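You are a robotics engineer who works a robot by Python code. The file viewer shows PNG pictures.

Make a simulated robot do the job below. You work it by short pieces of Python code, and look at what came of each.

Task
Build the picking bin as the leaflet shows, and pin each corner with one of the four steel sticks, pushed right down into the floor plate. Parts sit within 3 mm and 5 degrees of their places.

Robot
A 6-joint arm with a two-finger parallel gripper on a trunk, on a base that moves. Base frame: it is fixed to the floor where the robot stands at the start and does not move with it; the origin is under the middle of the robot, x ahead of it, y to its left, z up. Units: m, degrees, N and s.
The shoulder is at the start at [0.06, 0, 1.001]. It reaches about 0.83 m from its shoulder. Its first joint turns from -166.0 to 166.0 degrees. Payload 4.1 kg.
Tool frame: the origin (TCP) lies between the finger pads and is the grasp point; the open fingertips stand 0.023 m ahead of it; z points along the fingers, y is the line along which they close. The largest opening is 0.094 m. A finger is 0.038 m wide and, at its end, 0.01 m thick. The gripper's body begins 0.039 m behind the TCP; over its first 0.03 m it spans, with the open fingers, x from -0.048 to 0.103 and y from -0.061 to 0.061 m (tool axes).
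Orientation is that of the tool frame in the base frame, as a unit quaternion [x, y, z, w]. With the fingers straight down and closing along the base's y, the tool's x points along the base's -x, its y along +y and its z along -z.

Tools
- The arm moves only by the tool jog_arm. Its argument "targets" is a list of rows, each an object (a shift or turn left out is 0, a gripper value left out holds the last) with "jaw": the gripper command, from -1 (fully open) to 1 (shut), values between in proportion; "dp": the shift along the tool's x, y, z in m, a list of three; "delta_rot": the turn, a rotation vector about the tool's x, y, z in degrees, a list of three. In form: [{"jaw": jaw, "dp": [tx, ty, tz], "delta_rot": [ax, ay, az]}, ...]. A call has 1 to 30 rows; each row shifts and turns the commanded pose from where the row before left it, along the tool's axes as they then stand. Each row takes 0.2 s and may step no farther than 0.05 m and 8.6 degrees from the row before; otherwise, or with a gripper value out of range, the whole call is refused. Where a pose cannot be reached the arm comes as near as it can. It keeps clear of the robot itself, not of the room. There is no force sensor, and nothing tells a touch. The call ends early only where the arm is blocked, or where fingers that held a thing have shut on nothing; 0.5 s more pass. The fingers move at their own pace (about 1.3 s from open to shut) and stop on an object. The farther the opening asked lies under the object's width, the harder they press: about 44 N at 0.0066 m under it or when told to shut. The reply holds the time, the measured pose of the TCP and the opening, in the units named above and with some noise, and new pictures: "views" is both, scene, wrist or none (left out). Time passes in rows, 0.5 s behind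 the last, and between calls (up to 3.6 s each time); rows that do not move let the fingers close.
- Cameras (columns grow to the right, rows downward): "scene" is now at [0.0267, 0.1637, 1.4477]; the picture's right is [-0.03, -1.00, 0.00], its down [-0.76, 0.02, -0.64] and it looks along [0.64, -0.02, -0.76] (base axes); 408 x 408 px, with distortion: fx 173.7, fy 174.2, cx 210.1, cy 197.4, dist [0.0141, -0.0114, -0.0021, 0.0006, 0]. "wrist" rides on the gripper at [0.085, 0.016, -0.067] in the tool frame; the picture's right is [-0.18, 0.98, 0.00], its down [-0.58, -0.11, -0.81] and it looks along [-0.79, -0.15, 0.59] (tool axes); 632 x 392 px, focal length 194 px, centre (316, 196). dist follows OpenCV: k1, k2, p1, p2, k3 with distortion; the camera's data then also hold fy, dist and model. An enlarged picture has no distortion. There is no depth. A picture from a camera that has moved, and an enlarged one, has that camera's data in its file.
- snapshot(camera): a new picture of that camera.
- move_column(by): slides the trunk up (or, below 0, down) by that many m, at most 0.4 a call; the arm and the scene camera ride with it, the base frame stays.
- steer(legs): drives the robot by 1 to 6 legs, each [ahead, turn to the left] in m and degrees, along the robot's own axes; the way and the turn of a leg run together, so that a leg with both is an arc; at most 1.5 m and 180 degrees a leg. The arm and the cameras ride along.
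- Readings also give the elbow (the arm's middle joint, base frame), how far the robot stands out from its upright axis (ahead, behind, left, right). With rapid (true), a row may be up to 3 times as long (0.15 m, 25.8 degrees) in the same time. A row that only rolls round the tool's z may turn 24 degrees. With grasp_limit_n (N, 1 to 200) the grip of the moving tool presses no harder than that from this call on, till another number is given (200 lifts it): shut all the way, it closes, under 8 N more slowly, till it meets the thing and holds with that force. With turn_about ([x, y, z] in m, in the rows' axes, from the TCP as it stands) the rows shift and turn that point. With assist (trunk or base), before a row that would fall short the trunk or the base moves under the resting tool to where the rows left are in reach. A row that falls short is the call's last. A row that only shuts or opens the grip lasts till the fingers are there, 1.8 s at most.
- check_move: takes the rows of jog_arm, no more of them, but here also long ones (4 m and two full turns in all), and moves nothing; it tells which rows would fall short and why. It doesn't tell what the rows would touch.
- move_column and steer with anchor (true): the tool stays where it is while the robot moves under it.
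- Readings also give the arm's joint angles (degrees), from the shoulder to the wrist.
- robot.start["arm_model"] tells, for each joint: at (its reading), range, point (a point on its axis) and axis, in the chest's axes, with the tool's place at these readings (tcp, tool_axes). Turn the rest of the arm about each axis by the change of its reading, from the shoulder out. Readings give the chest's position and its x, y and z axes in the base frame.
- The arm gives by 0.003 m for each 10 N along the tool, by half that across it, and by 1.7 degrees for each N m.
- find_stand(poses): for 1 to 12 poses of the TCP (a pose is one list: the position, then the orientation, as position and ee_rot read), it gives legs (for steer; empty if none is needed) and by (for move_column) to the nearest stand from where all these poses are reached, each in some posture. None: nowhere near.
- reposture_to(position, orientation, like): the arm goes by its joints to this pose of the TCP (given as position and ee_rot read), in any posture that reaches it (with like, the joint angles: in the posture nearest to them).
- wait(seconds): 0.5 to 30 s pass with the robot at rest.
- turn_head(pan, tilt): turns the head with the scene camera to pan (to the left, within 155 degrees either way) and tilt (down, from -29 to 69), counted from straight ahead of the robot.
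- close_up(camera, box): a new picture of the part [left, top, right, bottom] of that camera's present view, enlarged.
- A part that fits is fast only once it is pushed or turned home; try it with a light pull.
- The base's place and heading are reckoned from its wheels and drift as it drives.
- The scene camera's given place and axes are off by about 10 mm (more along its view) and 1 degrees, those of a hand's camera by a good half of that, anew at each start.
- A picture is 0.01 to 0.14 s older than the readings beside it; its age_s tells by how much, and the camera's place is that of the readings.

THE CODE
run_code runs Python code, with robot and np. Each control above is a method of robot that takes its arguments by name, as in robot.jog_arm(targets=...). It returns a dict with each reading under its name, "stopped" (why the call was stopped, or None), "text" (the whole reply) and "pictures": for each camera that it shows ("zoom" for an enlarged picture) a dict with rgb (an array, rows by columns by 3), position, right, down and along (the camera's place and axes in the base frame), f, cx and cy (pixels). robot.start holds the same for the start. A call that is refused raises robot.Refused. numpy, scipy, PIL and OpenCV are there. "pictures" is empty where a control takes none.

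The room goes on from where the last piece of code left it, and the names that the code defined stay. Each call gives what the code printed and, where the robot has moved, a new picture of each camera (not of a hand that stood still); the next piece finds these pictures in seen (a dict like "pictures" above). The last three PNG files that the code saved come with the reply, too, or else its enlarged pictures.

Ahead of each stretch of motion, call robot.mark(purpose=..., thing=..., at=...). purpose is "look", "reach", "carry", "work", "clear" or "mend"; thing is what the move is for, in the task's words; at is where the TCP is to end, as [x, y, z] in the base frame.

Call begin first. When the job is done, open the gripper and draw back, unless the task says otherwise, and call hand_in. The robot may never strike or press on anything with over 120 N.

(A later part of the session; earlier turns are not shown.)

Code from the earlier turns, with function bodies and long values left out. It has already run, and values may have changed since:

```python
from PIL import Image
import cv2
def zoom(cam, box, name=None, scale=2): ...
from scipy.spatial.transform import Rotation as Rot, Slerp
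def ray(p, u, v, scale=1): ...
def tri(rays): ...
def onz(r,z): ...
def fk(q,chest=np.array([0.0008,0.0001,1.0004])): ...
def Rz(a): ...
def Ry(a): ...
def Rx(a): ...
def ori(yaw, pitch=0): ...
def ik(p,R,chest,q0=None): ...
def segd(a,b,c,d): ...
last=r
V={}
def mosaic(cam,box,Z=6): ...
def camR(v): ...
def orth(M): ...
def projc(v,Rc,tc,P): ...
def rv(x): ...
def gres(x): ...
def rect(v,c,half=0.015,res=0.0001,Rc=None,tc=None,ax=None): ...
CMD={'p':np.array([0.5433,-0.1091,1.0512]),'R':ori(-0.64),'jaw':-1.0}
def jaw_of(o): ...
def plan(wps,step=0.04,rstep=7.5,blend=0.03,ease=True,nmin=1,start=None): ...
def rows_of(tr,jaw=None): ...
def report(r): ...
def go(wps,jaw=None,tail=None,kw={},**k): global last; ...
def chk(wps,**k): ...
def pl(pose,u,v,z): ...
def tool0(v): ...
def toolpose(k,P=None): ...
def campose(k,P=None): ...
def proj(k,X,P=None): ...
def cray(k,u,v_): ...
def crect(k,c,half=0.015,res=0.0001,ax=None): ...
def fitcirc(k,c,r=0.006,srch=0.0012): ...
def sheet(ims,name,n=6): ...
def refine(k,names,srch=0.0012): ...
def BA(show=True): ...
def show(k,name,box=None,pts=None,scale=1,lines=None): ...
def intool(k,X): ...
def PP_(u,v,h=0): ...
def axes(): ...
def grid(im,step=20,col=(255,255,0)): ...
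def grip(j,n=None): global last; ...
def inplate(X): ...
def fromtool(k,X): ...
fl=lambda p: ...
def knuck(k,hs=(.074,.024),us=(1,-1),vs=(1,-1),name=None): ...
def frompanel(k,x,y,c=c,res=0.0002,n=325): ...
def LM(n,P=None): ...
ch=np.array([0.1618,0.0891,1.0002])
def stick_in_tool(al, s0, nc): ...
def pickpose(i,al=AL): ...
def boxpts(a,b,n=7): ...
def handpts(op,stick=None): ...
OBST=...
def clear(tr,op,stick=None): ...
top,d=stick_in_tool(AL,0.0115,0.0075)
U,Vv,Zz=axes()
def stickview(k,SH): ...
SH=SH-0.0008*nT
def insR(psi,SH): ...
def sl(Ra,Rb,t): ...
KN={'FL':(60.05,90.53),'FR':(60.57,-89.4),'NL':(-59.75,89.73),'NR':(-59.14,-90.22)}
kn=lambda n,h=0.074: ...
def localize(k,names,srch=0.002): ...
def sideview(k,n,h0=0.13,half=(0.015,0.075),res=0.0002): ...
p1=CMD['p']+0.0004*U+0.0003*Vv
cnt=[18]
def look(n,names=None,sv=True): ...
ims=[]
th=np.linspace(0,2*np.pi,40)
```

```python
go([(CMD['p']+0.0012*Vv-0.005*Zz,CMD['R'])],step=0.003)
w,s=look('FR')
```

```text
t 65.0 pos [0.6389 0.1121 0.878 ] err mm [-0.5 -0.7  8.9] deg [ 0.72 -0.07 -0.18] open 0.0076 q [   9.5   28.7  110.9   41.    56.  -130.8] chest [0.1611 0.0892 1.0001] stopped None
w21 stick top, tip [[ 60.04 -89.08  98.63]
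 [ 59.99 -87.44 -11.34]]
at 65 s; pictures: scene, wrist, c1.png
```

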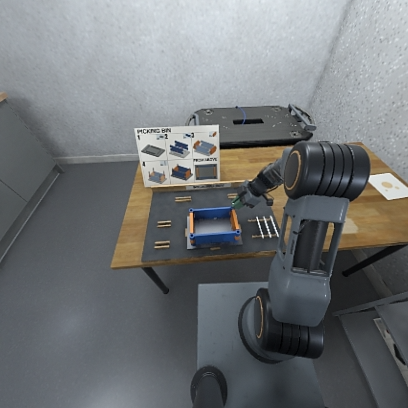

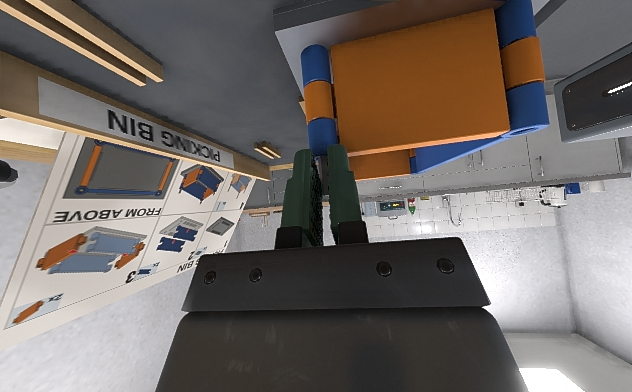

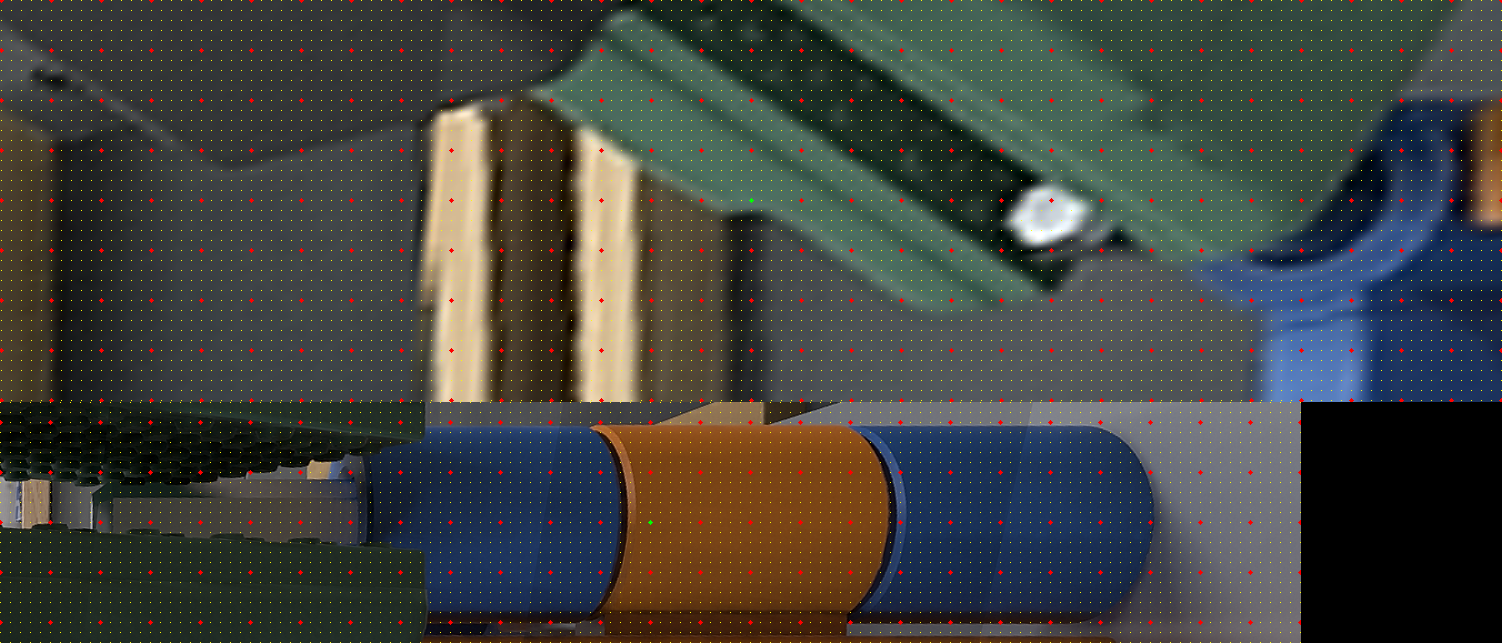

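```python
go([(CMD['p']-0.0012*Vv+0.0115*Zz,CMD['R'])],step=0.004)
w,s=look('FR')
```

```text
t 66.3 pos [0.6381 0.1105 0.882 ] err mm [-1.4 -1.1  1.4] deg [ 0.03  0.04 -0.06] open 0.0076 q [   9.4   27.7  111.3   40.1   56.  -129.8] chest [0.1624 0.089  1.0001] stopped None
w22 stick top, tip [[ 59.33 -90.3  102.37]
 [ 59.13 -90.13  -7.61]]
at 66 s; pictures: scene, wrist, c1.png
```

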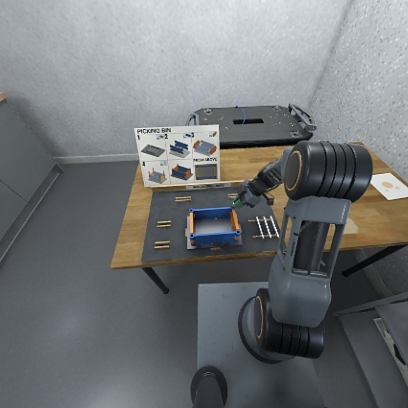

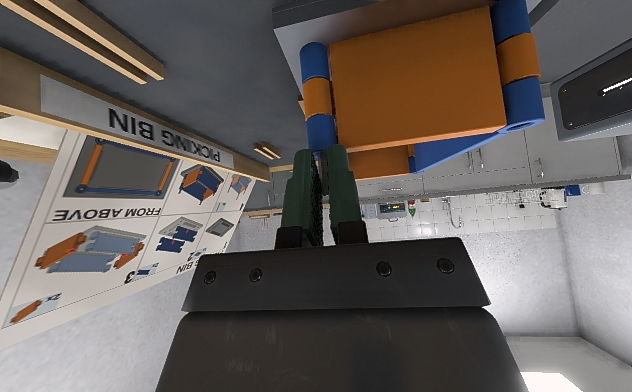

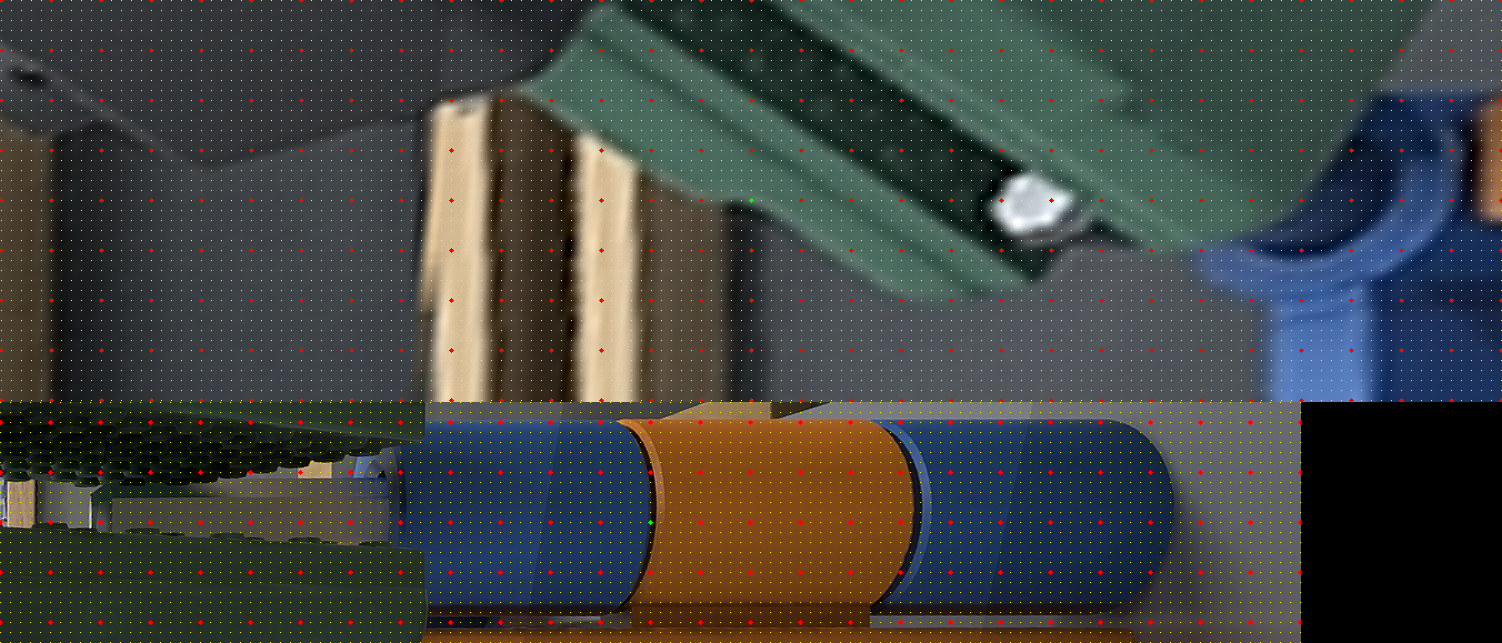

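```python
# leaflet plane from its panel corners in the scene view s2, then the finished-bin panel from the wrist view
src=np.float32([[41.5,158],[197,146.5],[214,290],[66,304]])
show('w18','a1.png',box=[330,620,800,1100],scale=2.2)
ims=[]
for k,n in [('s1','NL'),('s1','NR'),('s2','NL'),('s2','FL')]:
    im=crect(k,LM(n),0.008,0.00005); ims.append((255*np.clip(im/70.,0,1)**0.7).astype(np.uint8))
im=crect('w6',LM('cFL')-0.007*Zz,0.008,0.00005,(-Vv,-Zz)); ims.append(grid((255*np.clip(im/110.,0,1)**0.8).astype(np.uint8)))
sheet(ims,'c2.png',5)
```

```text
at 66 s; pictures: a1.png, c2.png
```

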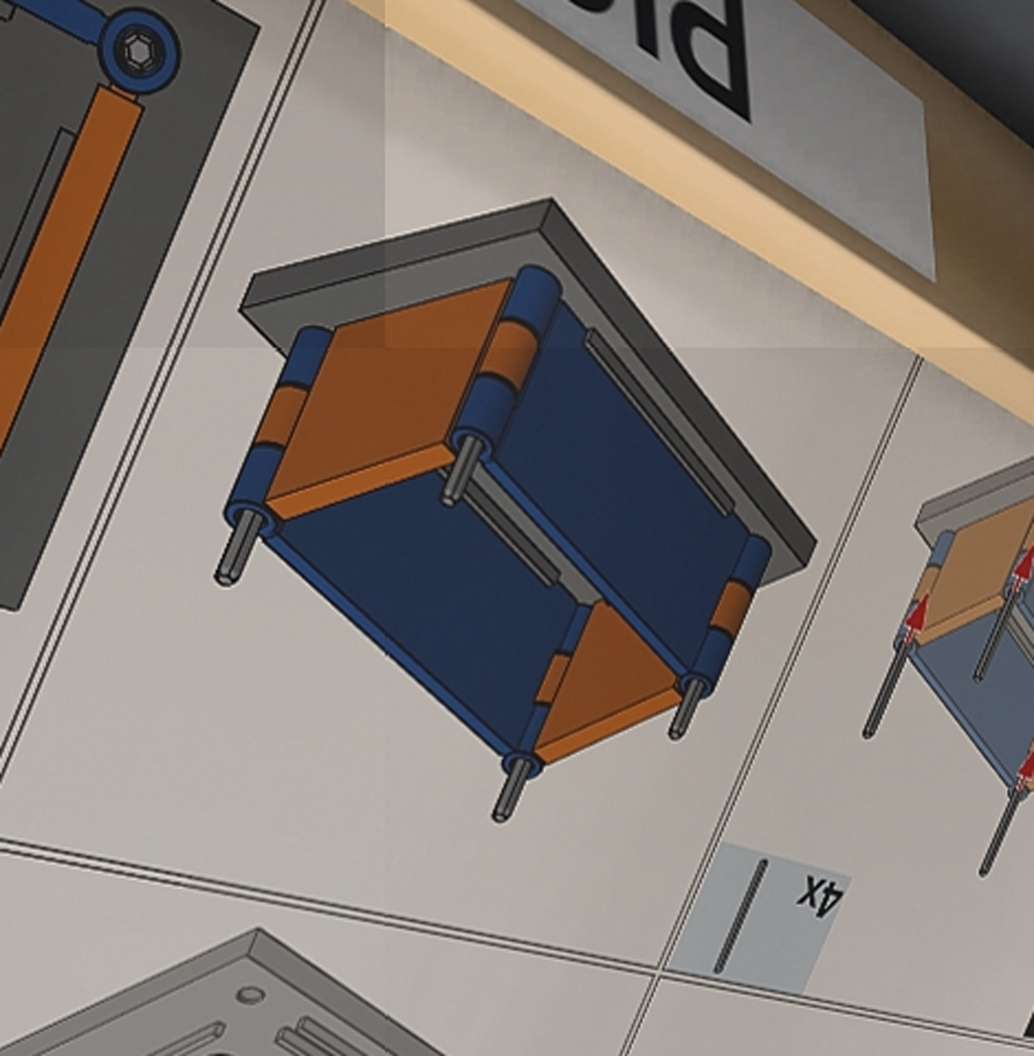

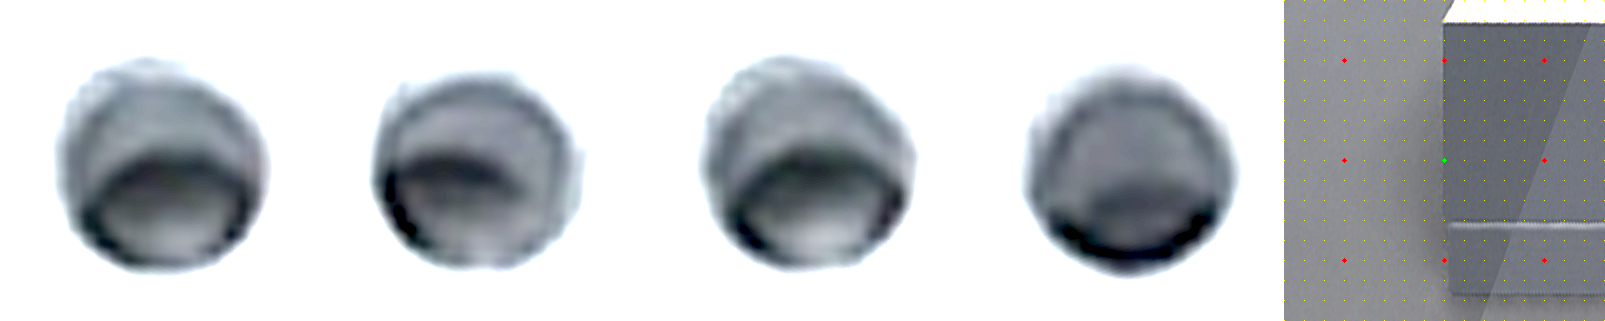

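```python
show('w2','a1.png',box=[900,950,1600,1560],scale=1.5)
show('w18','a2.png',box=[0,350,480,1100],scale=1.3)
```

```text
at 66 s; pictures: a1.png, a2.png
```

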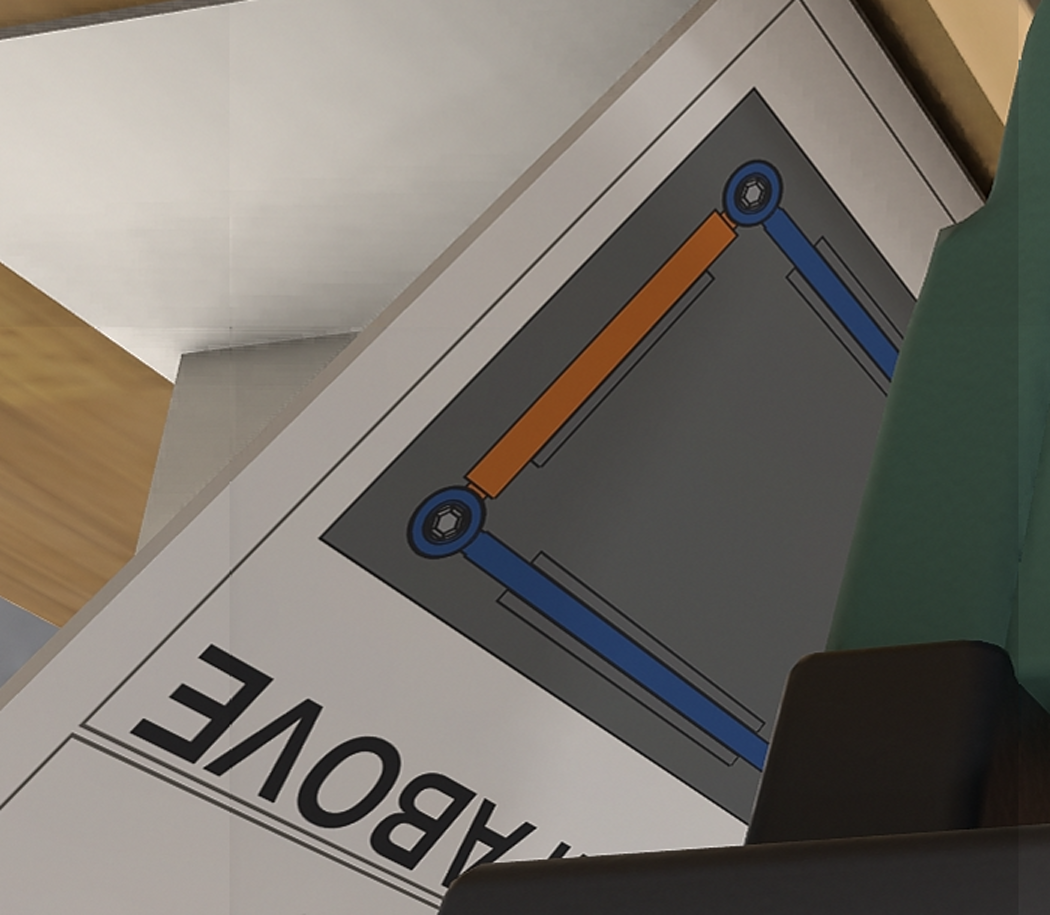

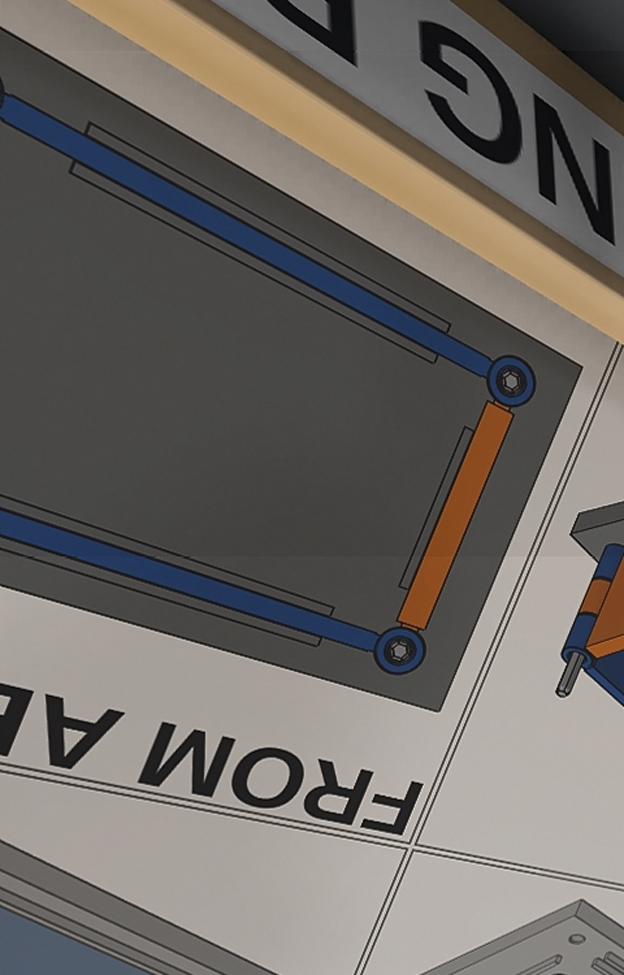

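```python
SH=SH-0.0009*d
ax=CMD['p']+CMD['R']@SH[0]
wp=[]
for a,dz in [(-10,-0.0005),(-20,-0.0012),(-30,-0.003),(-30,-0.0065)]:
    R=Rz(a)@CMD['R']; wp.append((ax+0.0004*U+dz*Zz-R@SH[0],R))
kw=dict(step=0.004,rstep=5,blend=0.001)
tr=plan(wp,**kw); print(len(tr),clear(tr,0.008))
go(wp,**kw)
w,s=look('FR'); knuck(s,hs=(.074,),us=(-1,)); knuck(s,hs=(.074,),us=(1,),vs=(1,)); show(s,'a2.png',scale=1.5)
```

```text
9 {'fing': (0.0013, 'right', 4.0), 'body': (0.0469, 'right', 4.0), 'cam': (0.0722, 'right', 4.0), 'wrist': (0.1248, 'kNR', 4.0)}
t 68.2 pos [0.6286 0.1134 0.8782] err mm [-0.9 -0.5  4.1] deg [ 0.34 -0.03  0.2 ] open 0.0076 q [   8.9   20.4  124.5   56.8   38.4 -119.1] chest [0.162  0.0888 1.0003] stopped None
w23 stick top, tip [[ 59.47 -90.41 100.06]
 [ 59.46 -89.88  -9.92]]
s23 [-59.61  89.79  74.  ]
s23 [-59.06 -90.08  74.  ]
s23 [60.22 89.71 74.  ]
at 68 s; pictures: scene, wrist, c1.png, a2.png
```

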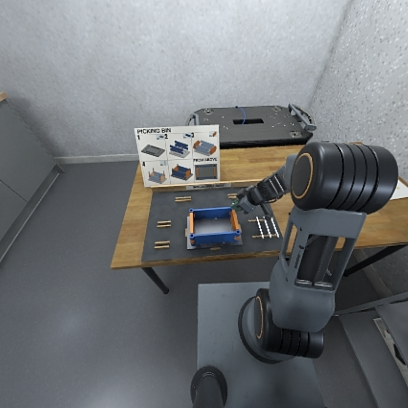

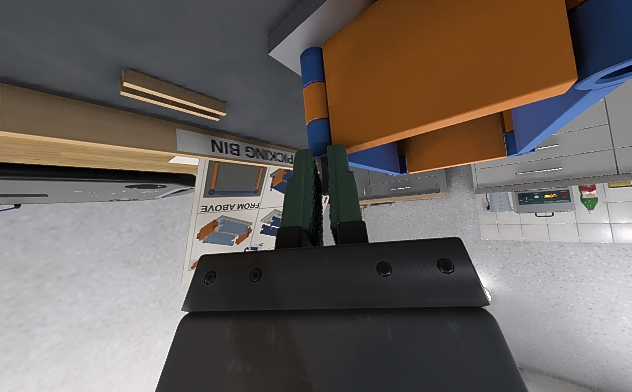

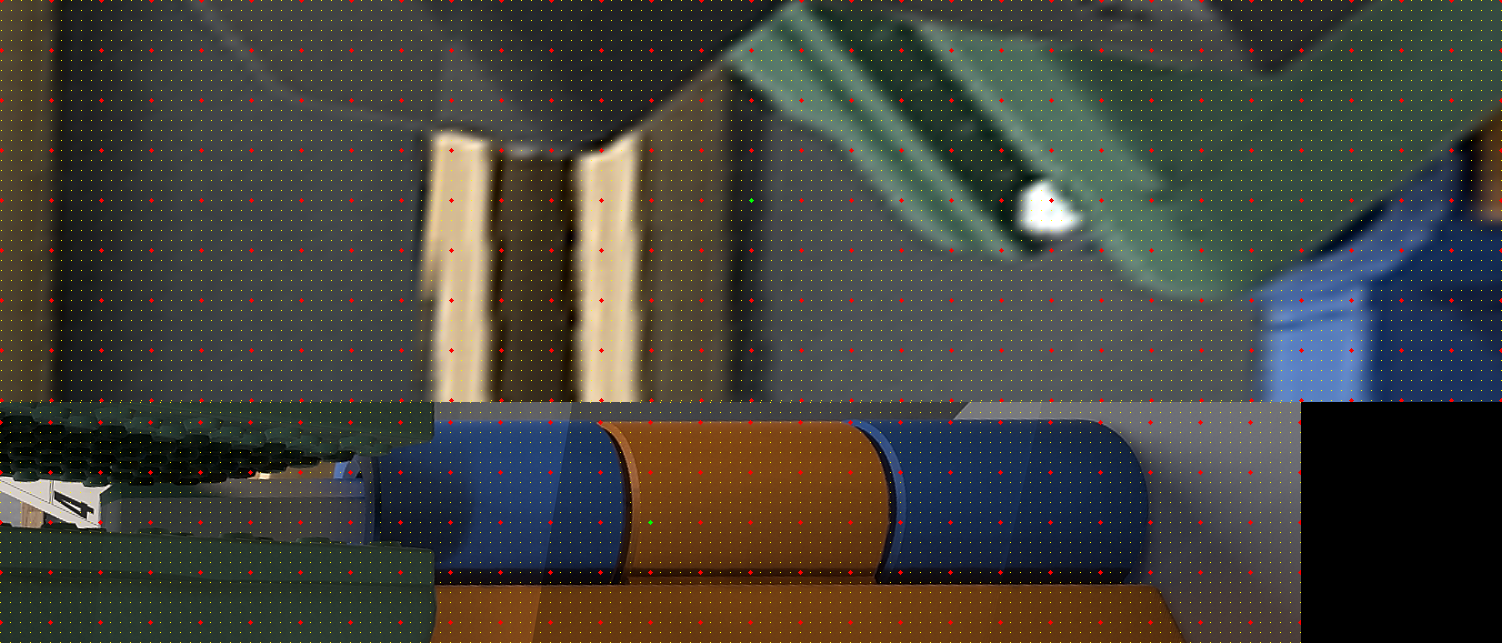

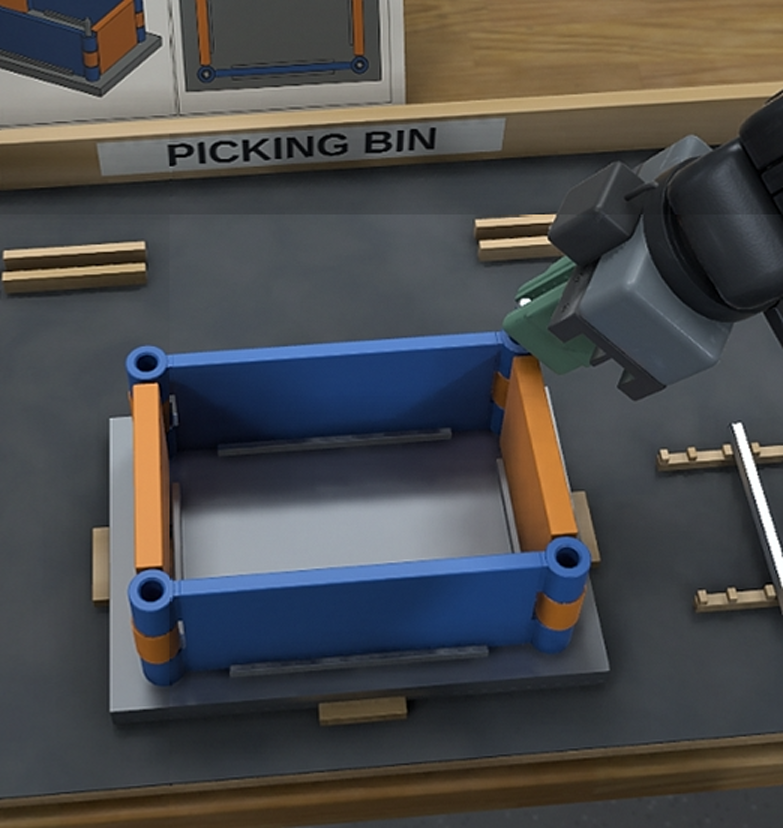

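```python
def addpin(n):
    a,b={'FR':(1,-1),'FL':(1,1),'NR':(-1,-1),'NL':(-1,1)}[n]; OBST['pin'+n]=([.06*a-.005,.09*b-.005,0],[.06*a+.005,.09*b+.005,.1])
addpin('FR')
def release(thing,up=0.003):
    robot.mark(purpose='clear', thing=thing, at=fl(CMD['p']+0.04*Zz))
    go([(CMD['p']+up*Zz,CMD['R'])],tail=[{'jaw':jaw_of(0.0225)}])
def path_to_pick(i,extra=[]):
    pk,Rk=pickpose(i); pk=pk+0.0007*Zz+0.0003*Vv; p0,Ra=CMD['p'].copy(),CMD['R']
    return [(p0-0.02*Ra[:,2]+0.03*Zz,Ra)]+extra+[(pk+0.01*U+0.09*Zz-0.005*Vv,sl(Ra,Rk,0.8)),(pk+0.008*U+0.025*Zz,Rk),(pk,Rk)]
kwp=dict(step=0.03,blend=0.022)
wp=path_to_pick(1); tr=plan(wp,**kwp); print(len(tr),clear(tr[2:-2],0.0225)); chk(wp,**kwp)
```

```text
19 {'fing': (0.026, 'pinFR', 1.24), 'body': (0.0376, 'mat', 3.19), 'cam': (0.0849, 'pinFR', 3.19), 'wrist': (0.0617, 'board', 3.19)}
19 every row is in reach
at 68 s; pictures: scene, wrist
```

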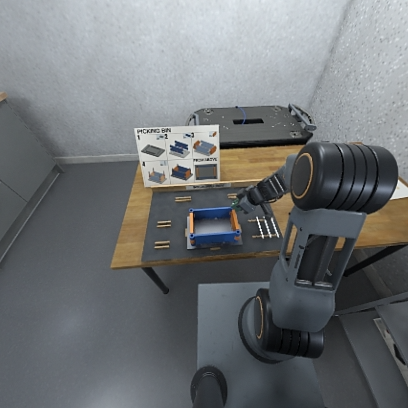

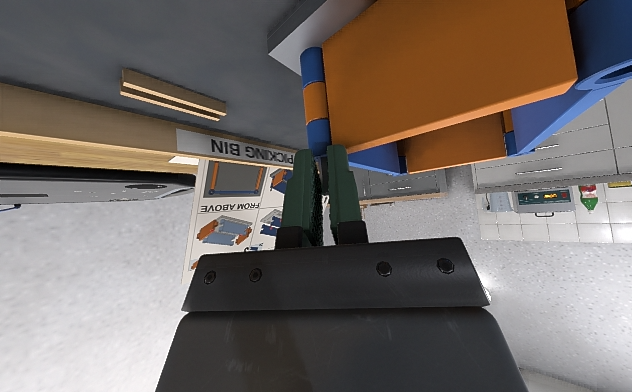

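```python
release('first steel stick')
wp=path_to_pick(1)
robot.mark(purpose='reach', thing='second steel stick', at=fl(wp[-1][0]))
go(wp,**kwp)
def atpick(i):
    cnt[0]+=1; w,s='w%d'%cnt[0],'s%d'%cnt[0]
    V[w]=mosaic('wrist',[210,0,530,260]); V[s]=mosaic('scene',[175,170,262,262])
    S_=intool(w,[LM('K%df'%i)-0.004*Zz+0.002*U,LM('K%dn'%i)-0.004*Zz-0.002*U]); print(w,S_*1e3); print('finger corners',inplate(fromtool(w,[[-.019,0,.023],[.019,0,.023]])))
    Image.fromarray(stickview(w,S_)).save('c1.png'); show(s,'a2.png',scale=1.5,pts=[LM(n[3:])+[0,0,.1] for n in OBST if n[:3]=='pin'])
    return w,s,S_
w,s,SH=atpick(1)
```

```text
t 69.1 pos [0.6286 0.1134 0.8782] err mm [-0.9 -0.5  1.1] deg [ 0.25 -0.08  0.17] open 0.0228 q [   9.    20.3  124.7   56.9   38.4 -119.3] chest [0.1623 0.0889 1.0001] stopped None
t 73.3 pos [0.6343 0.014  0.7946] err mm [-2.4 -0.1  0.1] deg [-0.02 -0.03 -0.13] open 0.0228 q [  6.3  65.   69.2  -8.  102.3  -6.8] chest [0.1623 0.0889 1.0002] stopped None
w24 [[-17.0583  -0.8917  12.9124]
 [ 42.9367  -1.1078 105.0824]]
finger corners [[  42.65 -206.96  -10.23]
 [  21.92 -206.9    21.62]]
at 73 s; pictures: scene, wrist, c1.png, a2.png
```

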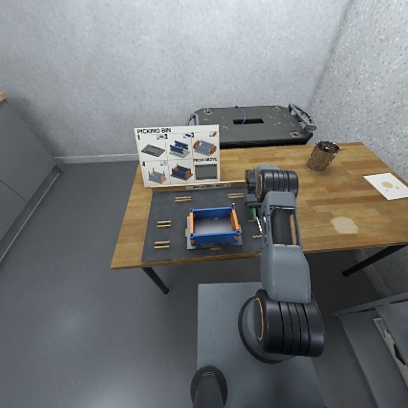

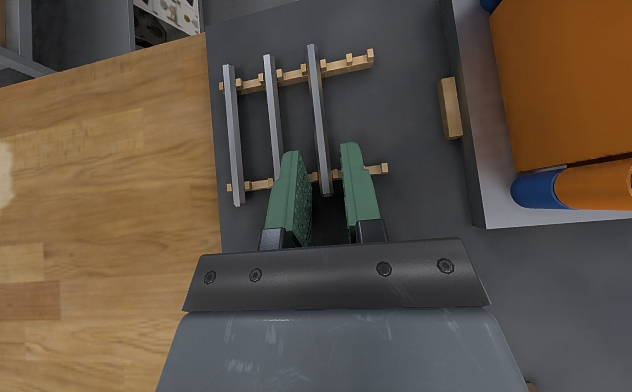

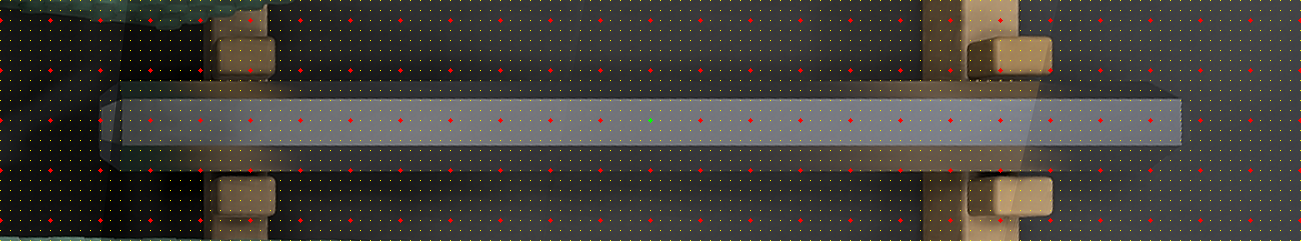

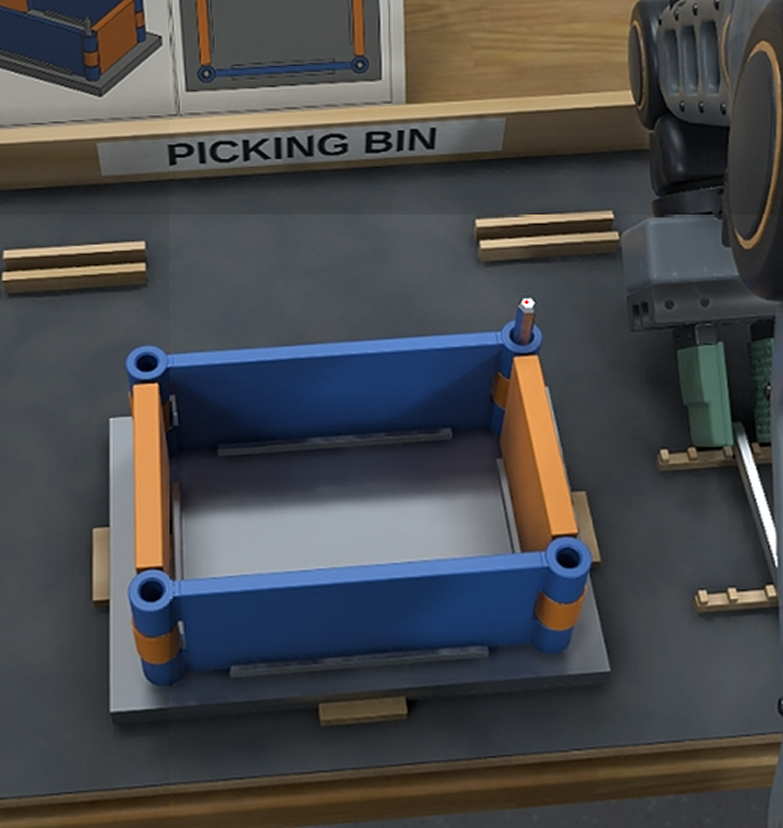

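```python
go([(CMD['p']+0.001*U-0.0006*Vv,CMD['R'])],tail=[{'jaw':1.0}])
SH=SH+(CMD['R'].T@(-0.001*U)); SH[:,1]=0
cnt[0]+=1; w='w%d'%cnt[0]; V[w]=mosaic('wrist',[260,0,365,260]); Image.fromarray(stickview(w,SH)).save('c1.png')
def carry_path(n,psi,SH,hole):
    Ri=insR(psi,SH); ph=hole+0.007*Zz-Ri@SH[1]; p0=CMD['p'].copy(); Rk=CMD['R']
    if n[1]=='R': return [(p0+[0,-0.005,0.09],sl(Rk,Ri,0.25)),(ph+0.035*Zz-0.04*Vv,sl(Rk,Ri,0.93)),(ph+0.02*Zz,Ri),(ph,Ri)]
    return [(p0+[0,0.0,0.17],sl(Rk,Ri,0.3)),(ph+0.055*Zz-0.07*Vv,sl(Rk,Ri,0.9)),(ph+0.025*Zz,Ri),(ph,Ri)]
kwc=dict(step=0.03,rstep=7.5,blend=0.03)
wp=[(CMD['p']+0.015*Zz,CMD['R'])]+carry_path('NR',120,SH,PP_(-.0595,-.09,.074))
tr=plan(wp,**kwc); print(len(tr),clear(tr[2:-2],0.008,(SH[0],(SH[1]-SH[0])/.11))); chk(wp,**kwc)
print(np.array([inplate(p+R@SH[1]) for p,R,s in tr]).round().tolist())
print(ik(wp[-1][0]-0.095*Zz,wp[-1][1],ch,np.array([15,13,0,130,40,60,-140.])))
```

```text
t 74.2 pos [0.6358 0.0142 0.7945] err mm [-1.9  0.6 -0. ] deg [-0.07 -0.13  0.03] open 0.0079 q [  6.4  65.1  68.8  -8.1 102.5  -6.9] chest [0.1623 0.0889 1.0002] stopped None
22 {'fing': (0.0438, 'mat', 1.37), 'body': (0.0518, 'kFR', 1.58), 'cam': (0.1084, 'pinFR', 1.37), 'wrist': (0.0841, 'board', 1.37), 'stick': (0.0276, 'kNR', 3.83)}
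22 every row is in reach
[[-58.0, -208.0, 9.0], [-57.0, -214.0, 20.0], [-55.0, -222.0, 30.0], [-52.0, -230.0, 39.0], [-48.0, -236.0, 48.0], [-46.0, -240.0, 55.0], [-47.0, -240.0, 59.0], [-49.0, -237.0, 61.0], [-51.0, -233.0, 64.0], [-52.0, -228.0, 66.0], [-53.0, -222.0, 69.0], [-54.0, -214.0, 73.0], [-55.0, -206.0, 77.0], [-56.0, -197.0, 82.0], [-57.0, -187.0, 87.0], [-59.0, -175.0, 94.0], [-61.0, -163.0, 101.0], [-63.0, -151.0, 109.0], [-64.0, -130.0, 111.0], [-61.0, -100.0, 104.0], [-60.0, -90.0, 90.0], [-60.0, -90.0, 81.0]]
(array([   9.7319,   20.7424,    0.    ,  124.6246,   27.4518,   61.2343, -151.3009]), np.float64(1.0792352789308305e-11))
at 74 s; pictures: scene, wrist, c1.png
```

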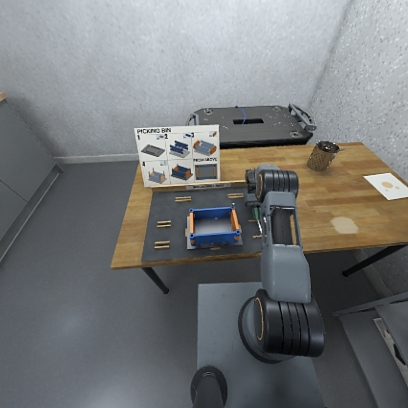

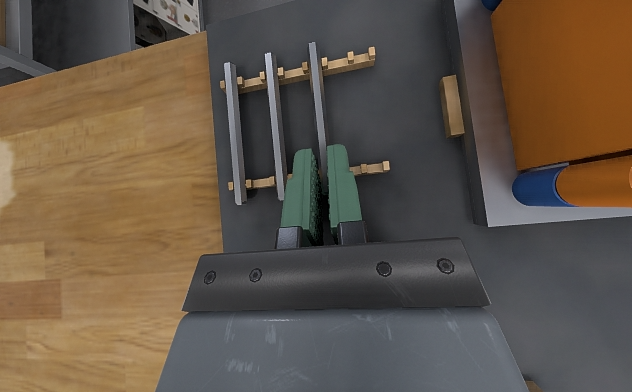

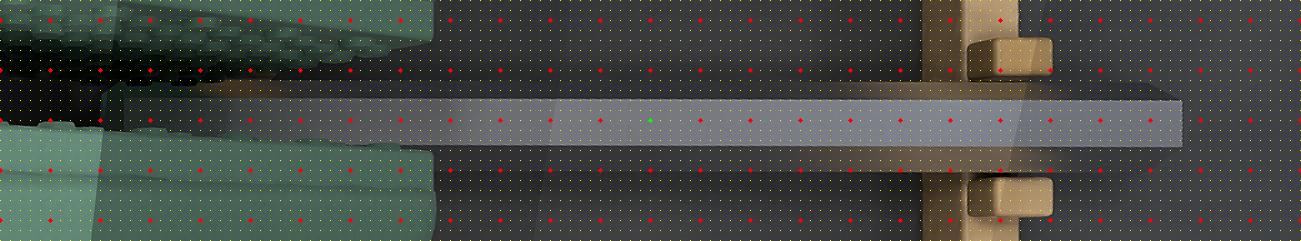

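```python
SH=SH+0.0002*d; SH[0,1]=0.0001; SH[1,1]=0.0003
KN.update({'FL':(60.22,89.71),'NL':(-59.61,89.79),'NR':(-59.06,-90.08)})
wp=[(CMD['p']+0.015*Zz,CMD['R'])]+carry_path('NR',120,SH,PP_(-.0592,-.0898,.074))
robot.mark(purpose='carry', thing='second steel stick', at=fl(wp[-1][0]))
go(wp,**kwc)
w,s=look('NR',['NR','NL','FL'])
```

```text
t 79.0 pos [0.5294 0.1084 0.9699] err mm [-1.3 -0.6  0.3] deg [ 0.19  0.04 -0.05] open 0.0079 q [   9.1    8.5  121.    24.9   75.6 -144. ] chest [0.1624 0.0889 1.0002] stopped None
loc w26 [-0.18 -0.18 -0.   -0.13  0.35 -0.01] [ 0.2 -0.1  0.1  0.1 -0.1  0.1]
w26 stick top, tip [[-59.57 -89.28 190.71]
 [-59.79 -88.84  80.74]]
at 79 s; pictures: scene, wrist, c1.png
```

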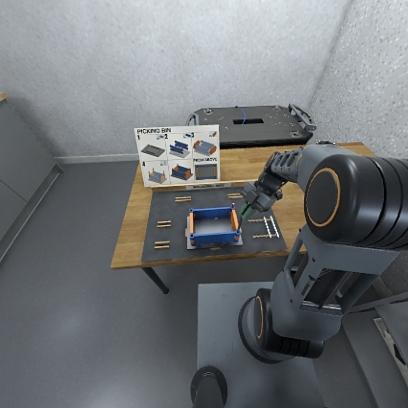

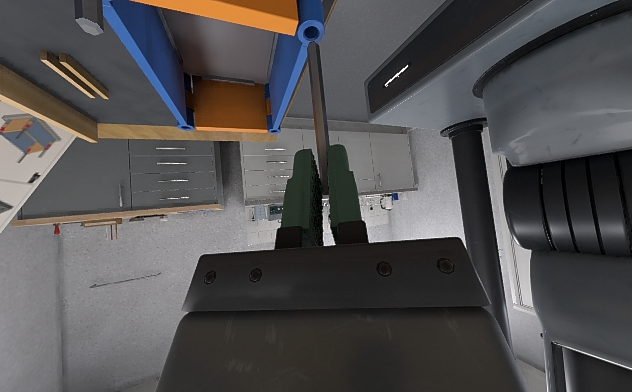

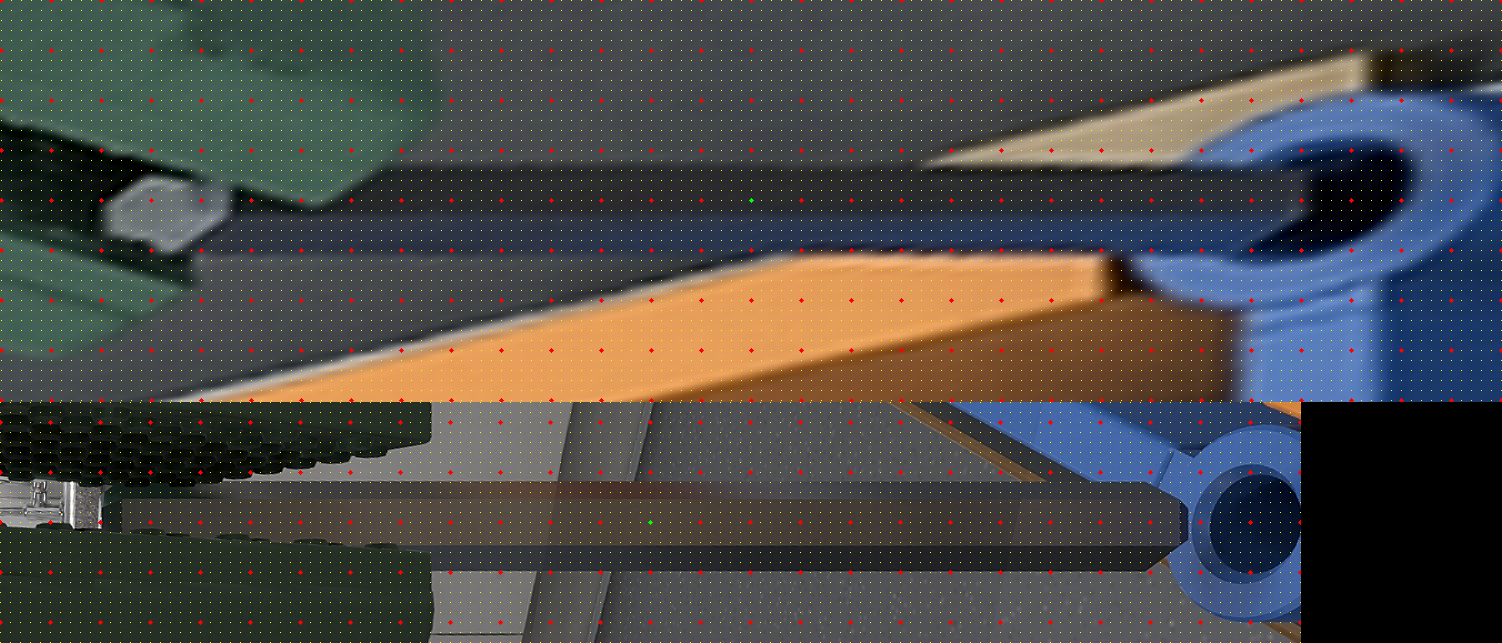

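```python
def insert(du,dv,depth,thing):
    robot.mark(purpose='work', thing=thing, at=fl(CMD['p']-(depth-0.004)*Zz))
    p1=CMD['p']+du*U+dv*Vv; R=CMD['R']
    zs=[0.003,0.008,0.015]; z=0.015
    rest=depth-0.012-z; n=int(np.ceil(rest/0.0085)); zs+=list(z+rest*np.arange(1,n+1)/n)+[depth-0.007,depth-0.003,depth]
    tr=[(p1-z*Zz,R,0) for z in zs]
    global last
    last=robot.jog_arm(targets=rows_of(tr)); CMD['p']=tr[-1][0].copy(); report(last)
insert(0.0002,-0.0011,0.095,'second steel stick')
w,s=look('NR')
```

```text
t 82.0 pos [0.5295 0.1076 0.8792] err mm [-1.4 -0.3  4.6] deg [ 0.24  0.14 -0.04] open 0.0079 q [   9.4   20.3  124.7   27.5   61.9 -151.4] chest [0.162  0.0888 1.0004] stopped None
w27 stick top, tip [[-59.83 -90.45 100.35]
 [-60.13 -89.84  -9.63]]
at 82 s; pictures: scene, wrist, c1.png
```

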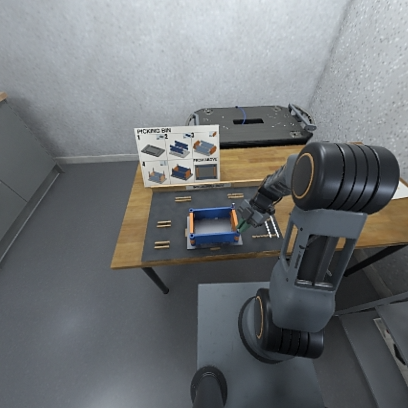

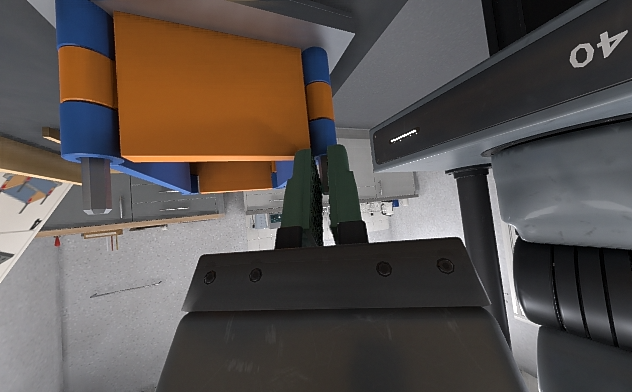

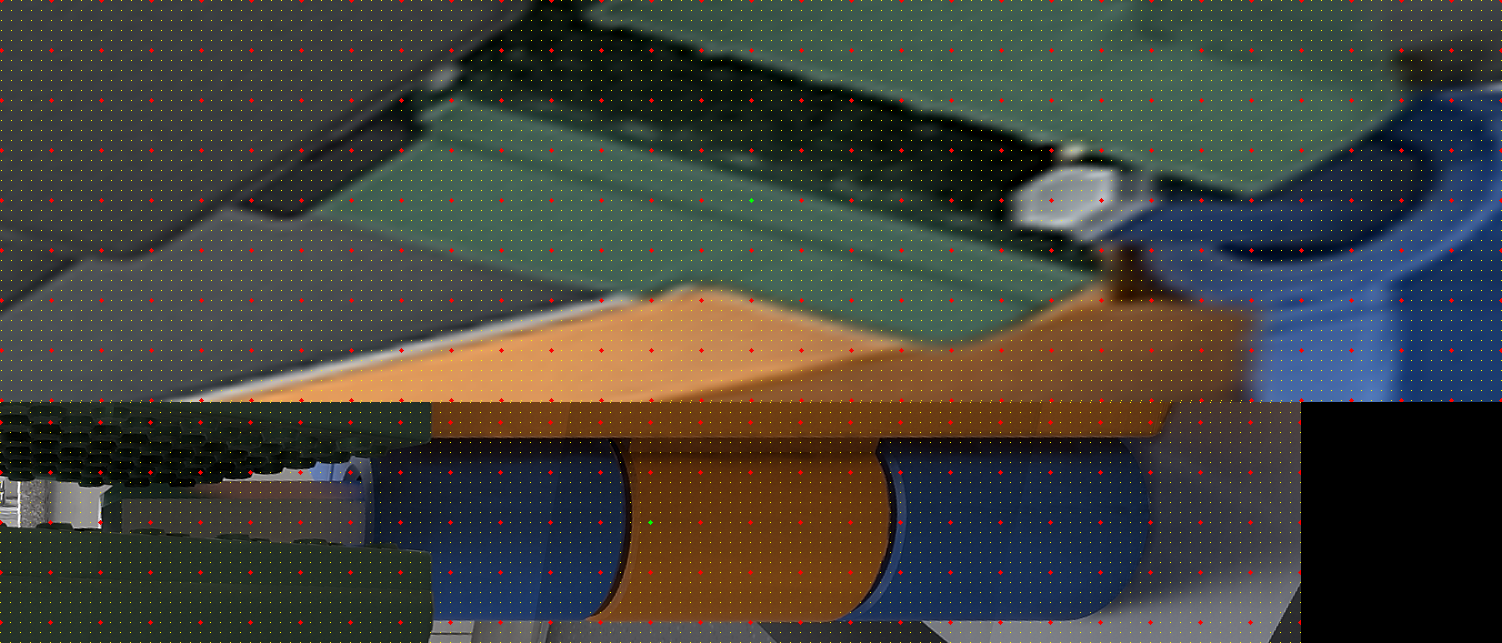

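```python
p1=CMD['p'].copy(); R=CMD['R']
tr=[(p1+z*Zz,R,0) for z in (-0.002,-0.004,-0.004,-0.004,0.0,0.004,0.007)]
last=robot.jog_arm(targets=rows_of(tr)); CMD['p']=tr[-1][0].copy(); report(last)
w,s=look('NR')
```

```text
t 83.8 pos [0.53   0.1093 0.8828] err mm [-0.9  1.4  1.2] deg [-0.12 -0.08  0.02] open 0.0079 q [   9.2   19.3  124.8   27.1   62.2 -150.7] chest [0.1624 0.0889 1.0001] stopped None
w28 stick top, tip [[-59.29 -89.74 103.97]
 [-59.24 -89.97  -6.01]]
at 84 s; pictures: scene, wrist, c1.png
```

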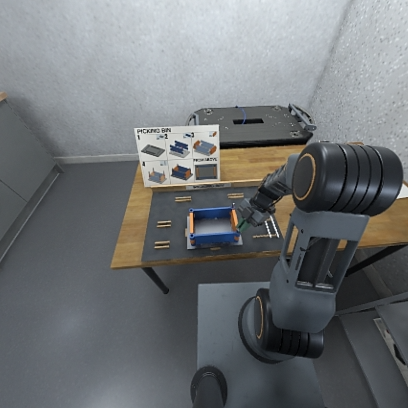

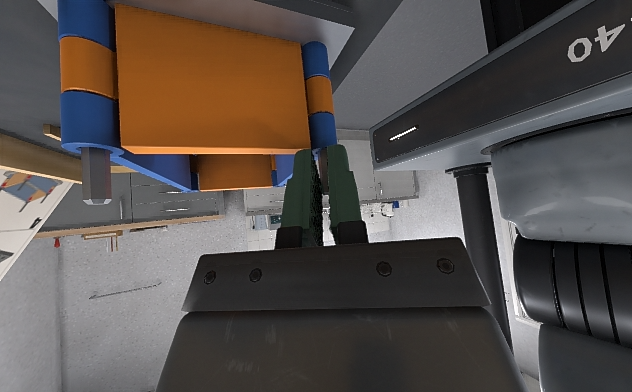

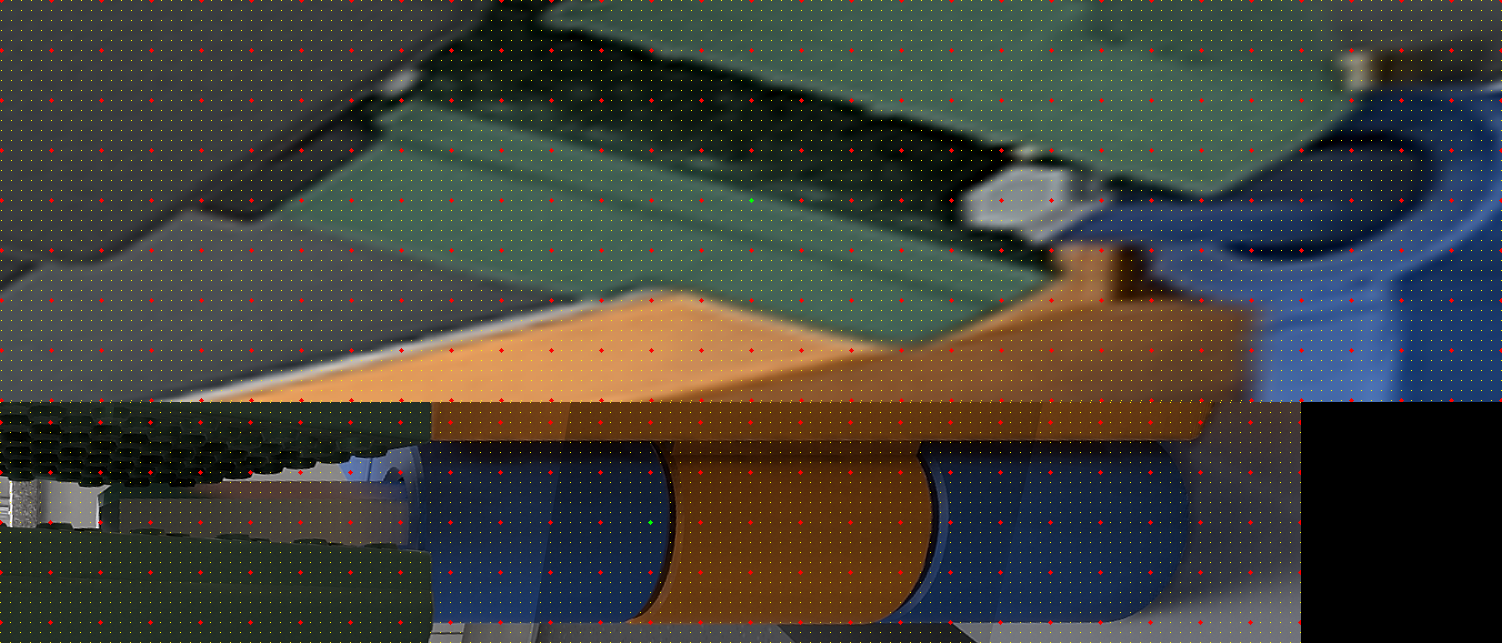

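```python
go([(CMD['p']-0.0065*Zz,CMD['R'])],step=0.004)
print(inplate(np.array(last['position'])+Rot.from_quat(last['ee_rot']).as_matrix()@SH[0]))
addpin('NR')
AL=60.; top,d=stick_in_tool(AL,0.0115,0.0078); nT=np.array([np.sin(np.radians(AL)),0,-np.cos(np.radians(AL))])
def path_to_pick(i,extra=[]):
    pk,Rk=pickpose(i); pk=pk+0.0003*Zz+0.0010*U-0.0003*Vv; p0,Ra=CMD['p'].copy(),CMD['R']
    return [(p0-0.015*Ra[:,2]+0.04*Zz,Ra)]+extra+[(pk+0.0*U+0.10*Zz-0.005*Vv,sl(Ra,Rk,0.85)),(pk+0.008*U+0.025*Zz,Rk),(pk,Rk)]
wp=path_to_pick(2); tr=plan(wp,**kwp); c1=clear(tr[2:-2],0.0225); print(len(tr),c1,clear(tr[-1:],0.0225)); txt=robot.check_move(targets=rows_of(tr))['text']; print(txt)
if 'every row' in txt and min(v[0] for v in c1.values())>0.015:
    release('second steel stick',up=0.0028)
    wp=path_to_pick(2)
    robot.mark(purpose='reach', thing='third steel stick', at=fl(wp[-1][0]))
    go(wp,**kwp)
    w,s,SH=atpick(2); knuck(s,hs=(.074,),vs=(1,))
```

```text
t 84.6 pos [0.5295 0.1077 0.8788] err mm [-1.4 -0.2  3.7] deg [ 0.15  0.19 -0.01] open 0.0079 q [   9.3   20.2  124.7   27.4   61.7 -151.2] chest [0.1621 0.0889 1.0003] stopped None
[-60.45 -91.03 100.22]
23 {'fing': (0.0278, 'mat', 3.16), 'body': (0.0373, 'mat', 3.16), 'cam': (0.1176, 'pinFR', 3.16), 'wrist': (0.0605, 'board', 3.16)} {'fing': (0.0028, 'mat', 4.0), 'body': (0.0123, 'mat', 4.0), 'cam': (0.1118, 'kFR', 4.0), 'wrist': (0.0431, 'board', 4.0)}
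every row is in reach
t 85.5 pos [0.5299 0.1082 0.8793] err mm [-1.   0.3  1.4] deg [ 0.15  0.19 -0.01] open 0.0229 q [   9.3   20.   124.7   27.4   61.9 -151.2] chest [0.1622 0.0889 1.0001] stopped None
t 90.6 pos [ 0.638  -0.0201  0.7941] err mm [-1.2 -0.8  0.6] deg [-0.02  0.13  0.13] open 0.0229 q [  9.6  66.6  65.9 -11.  103.6  -9.7] chest [0.1624 0.0889 1.0002] stopped None
w29 [[-15.72     0.8823  14.2752]
 [ 44.0315   0.8888 106.6035]]
finger corners [[  44.5  -241.72  -10.59]
 [  23.85 -241.7    21.31]]
s29 [60.18 89.65 74.  ]
s29 [-59.67  89.81  74.  ]
at 91 s; pictures: scene, wrist, c1.png, a2.png
```

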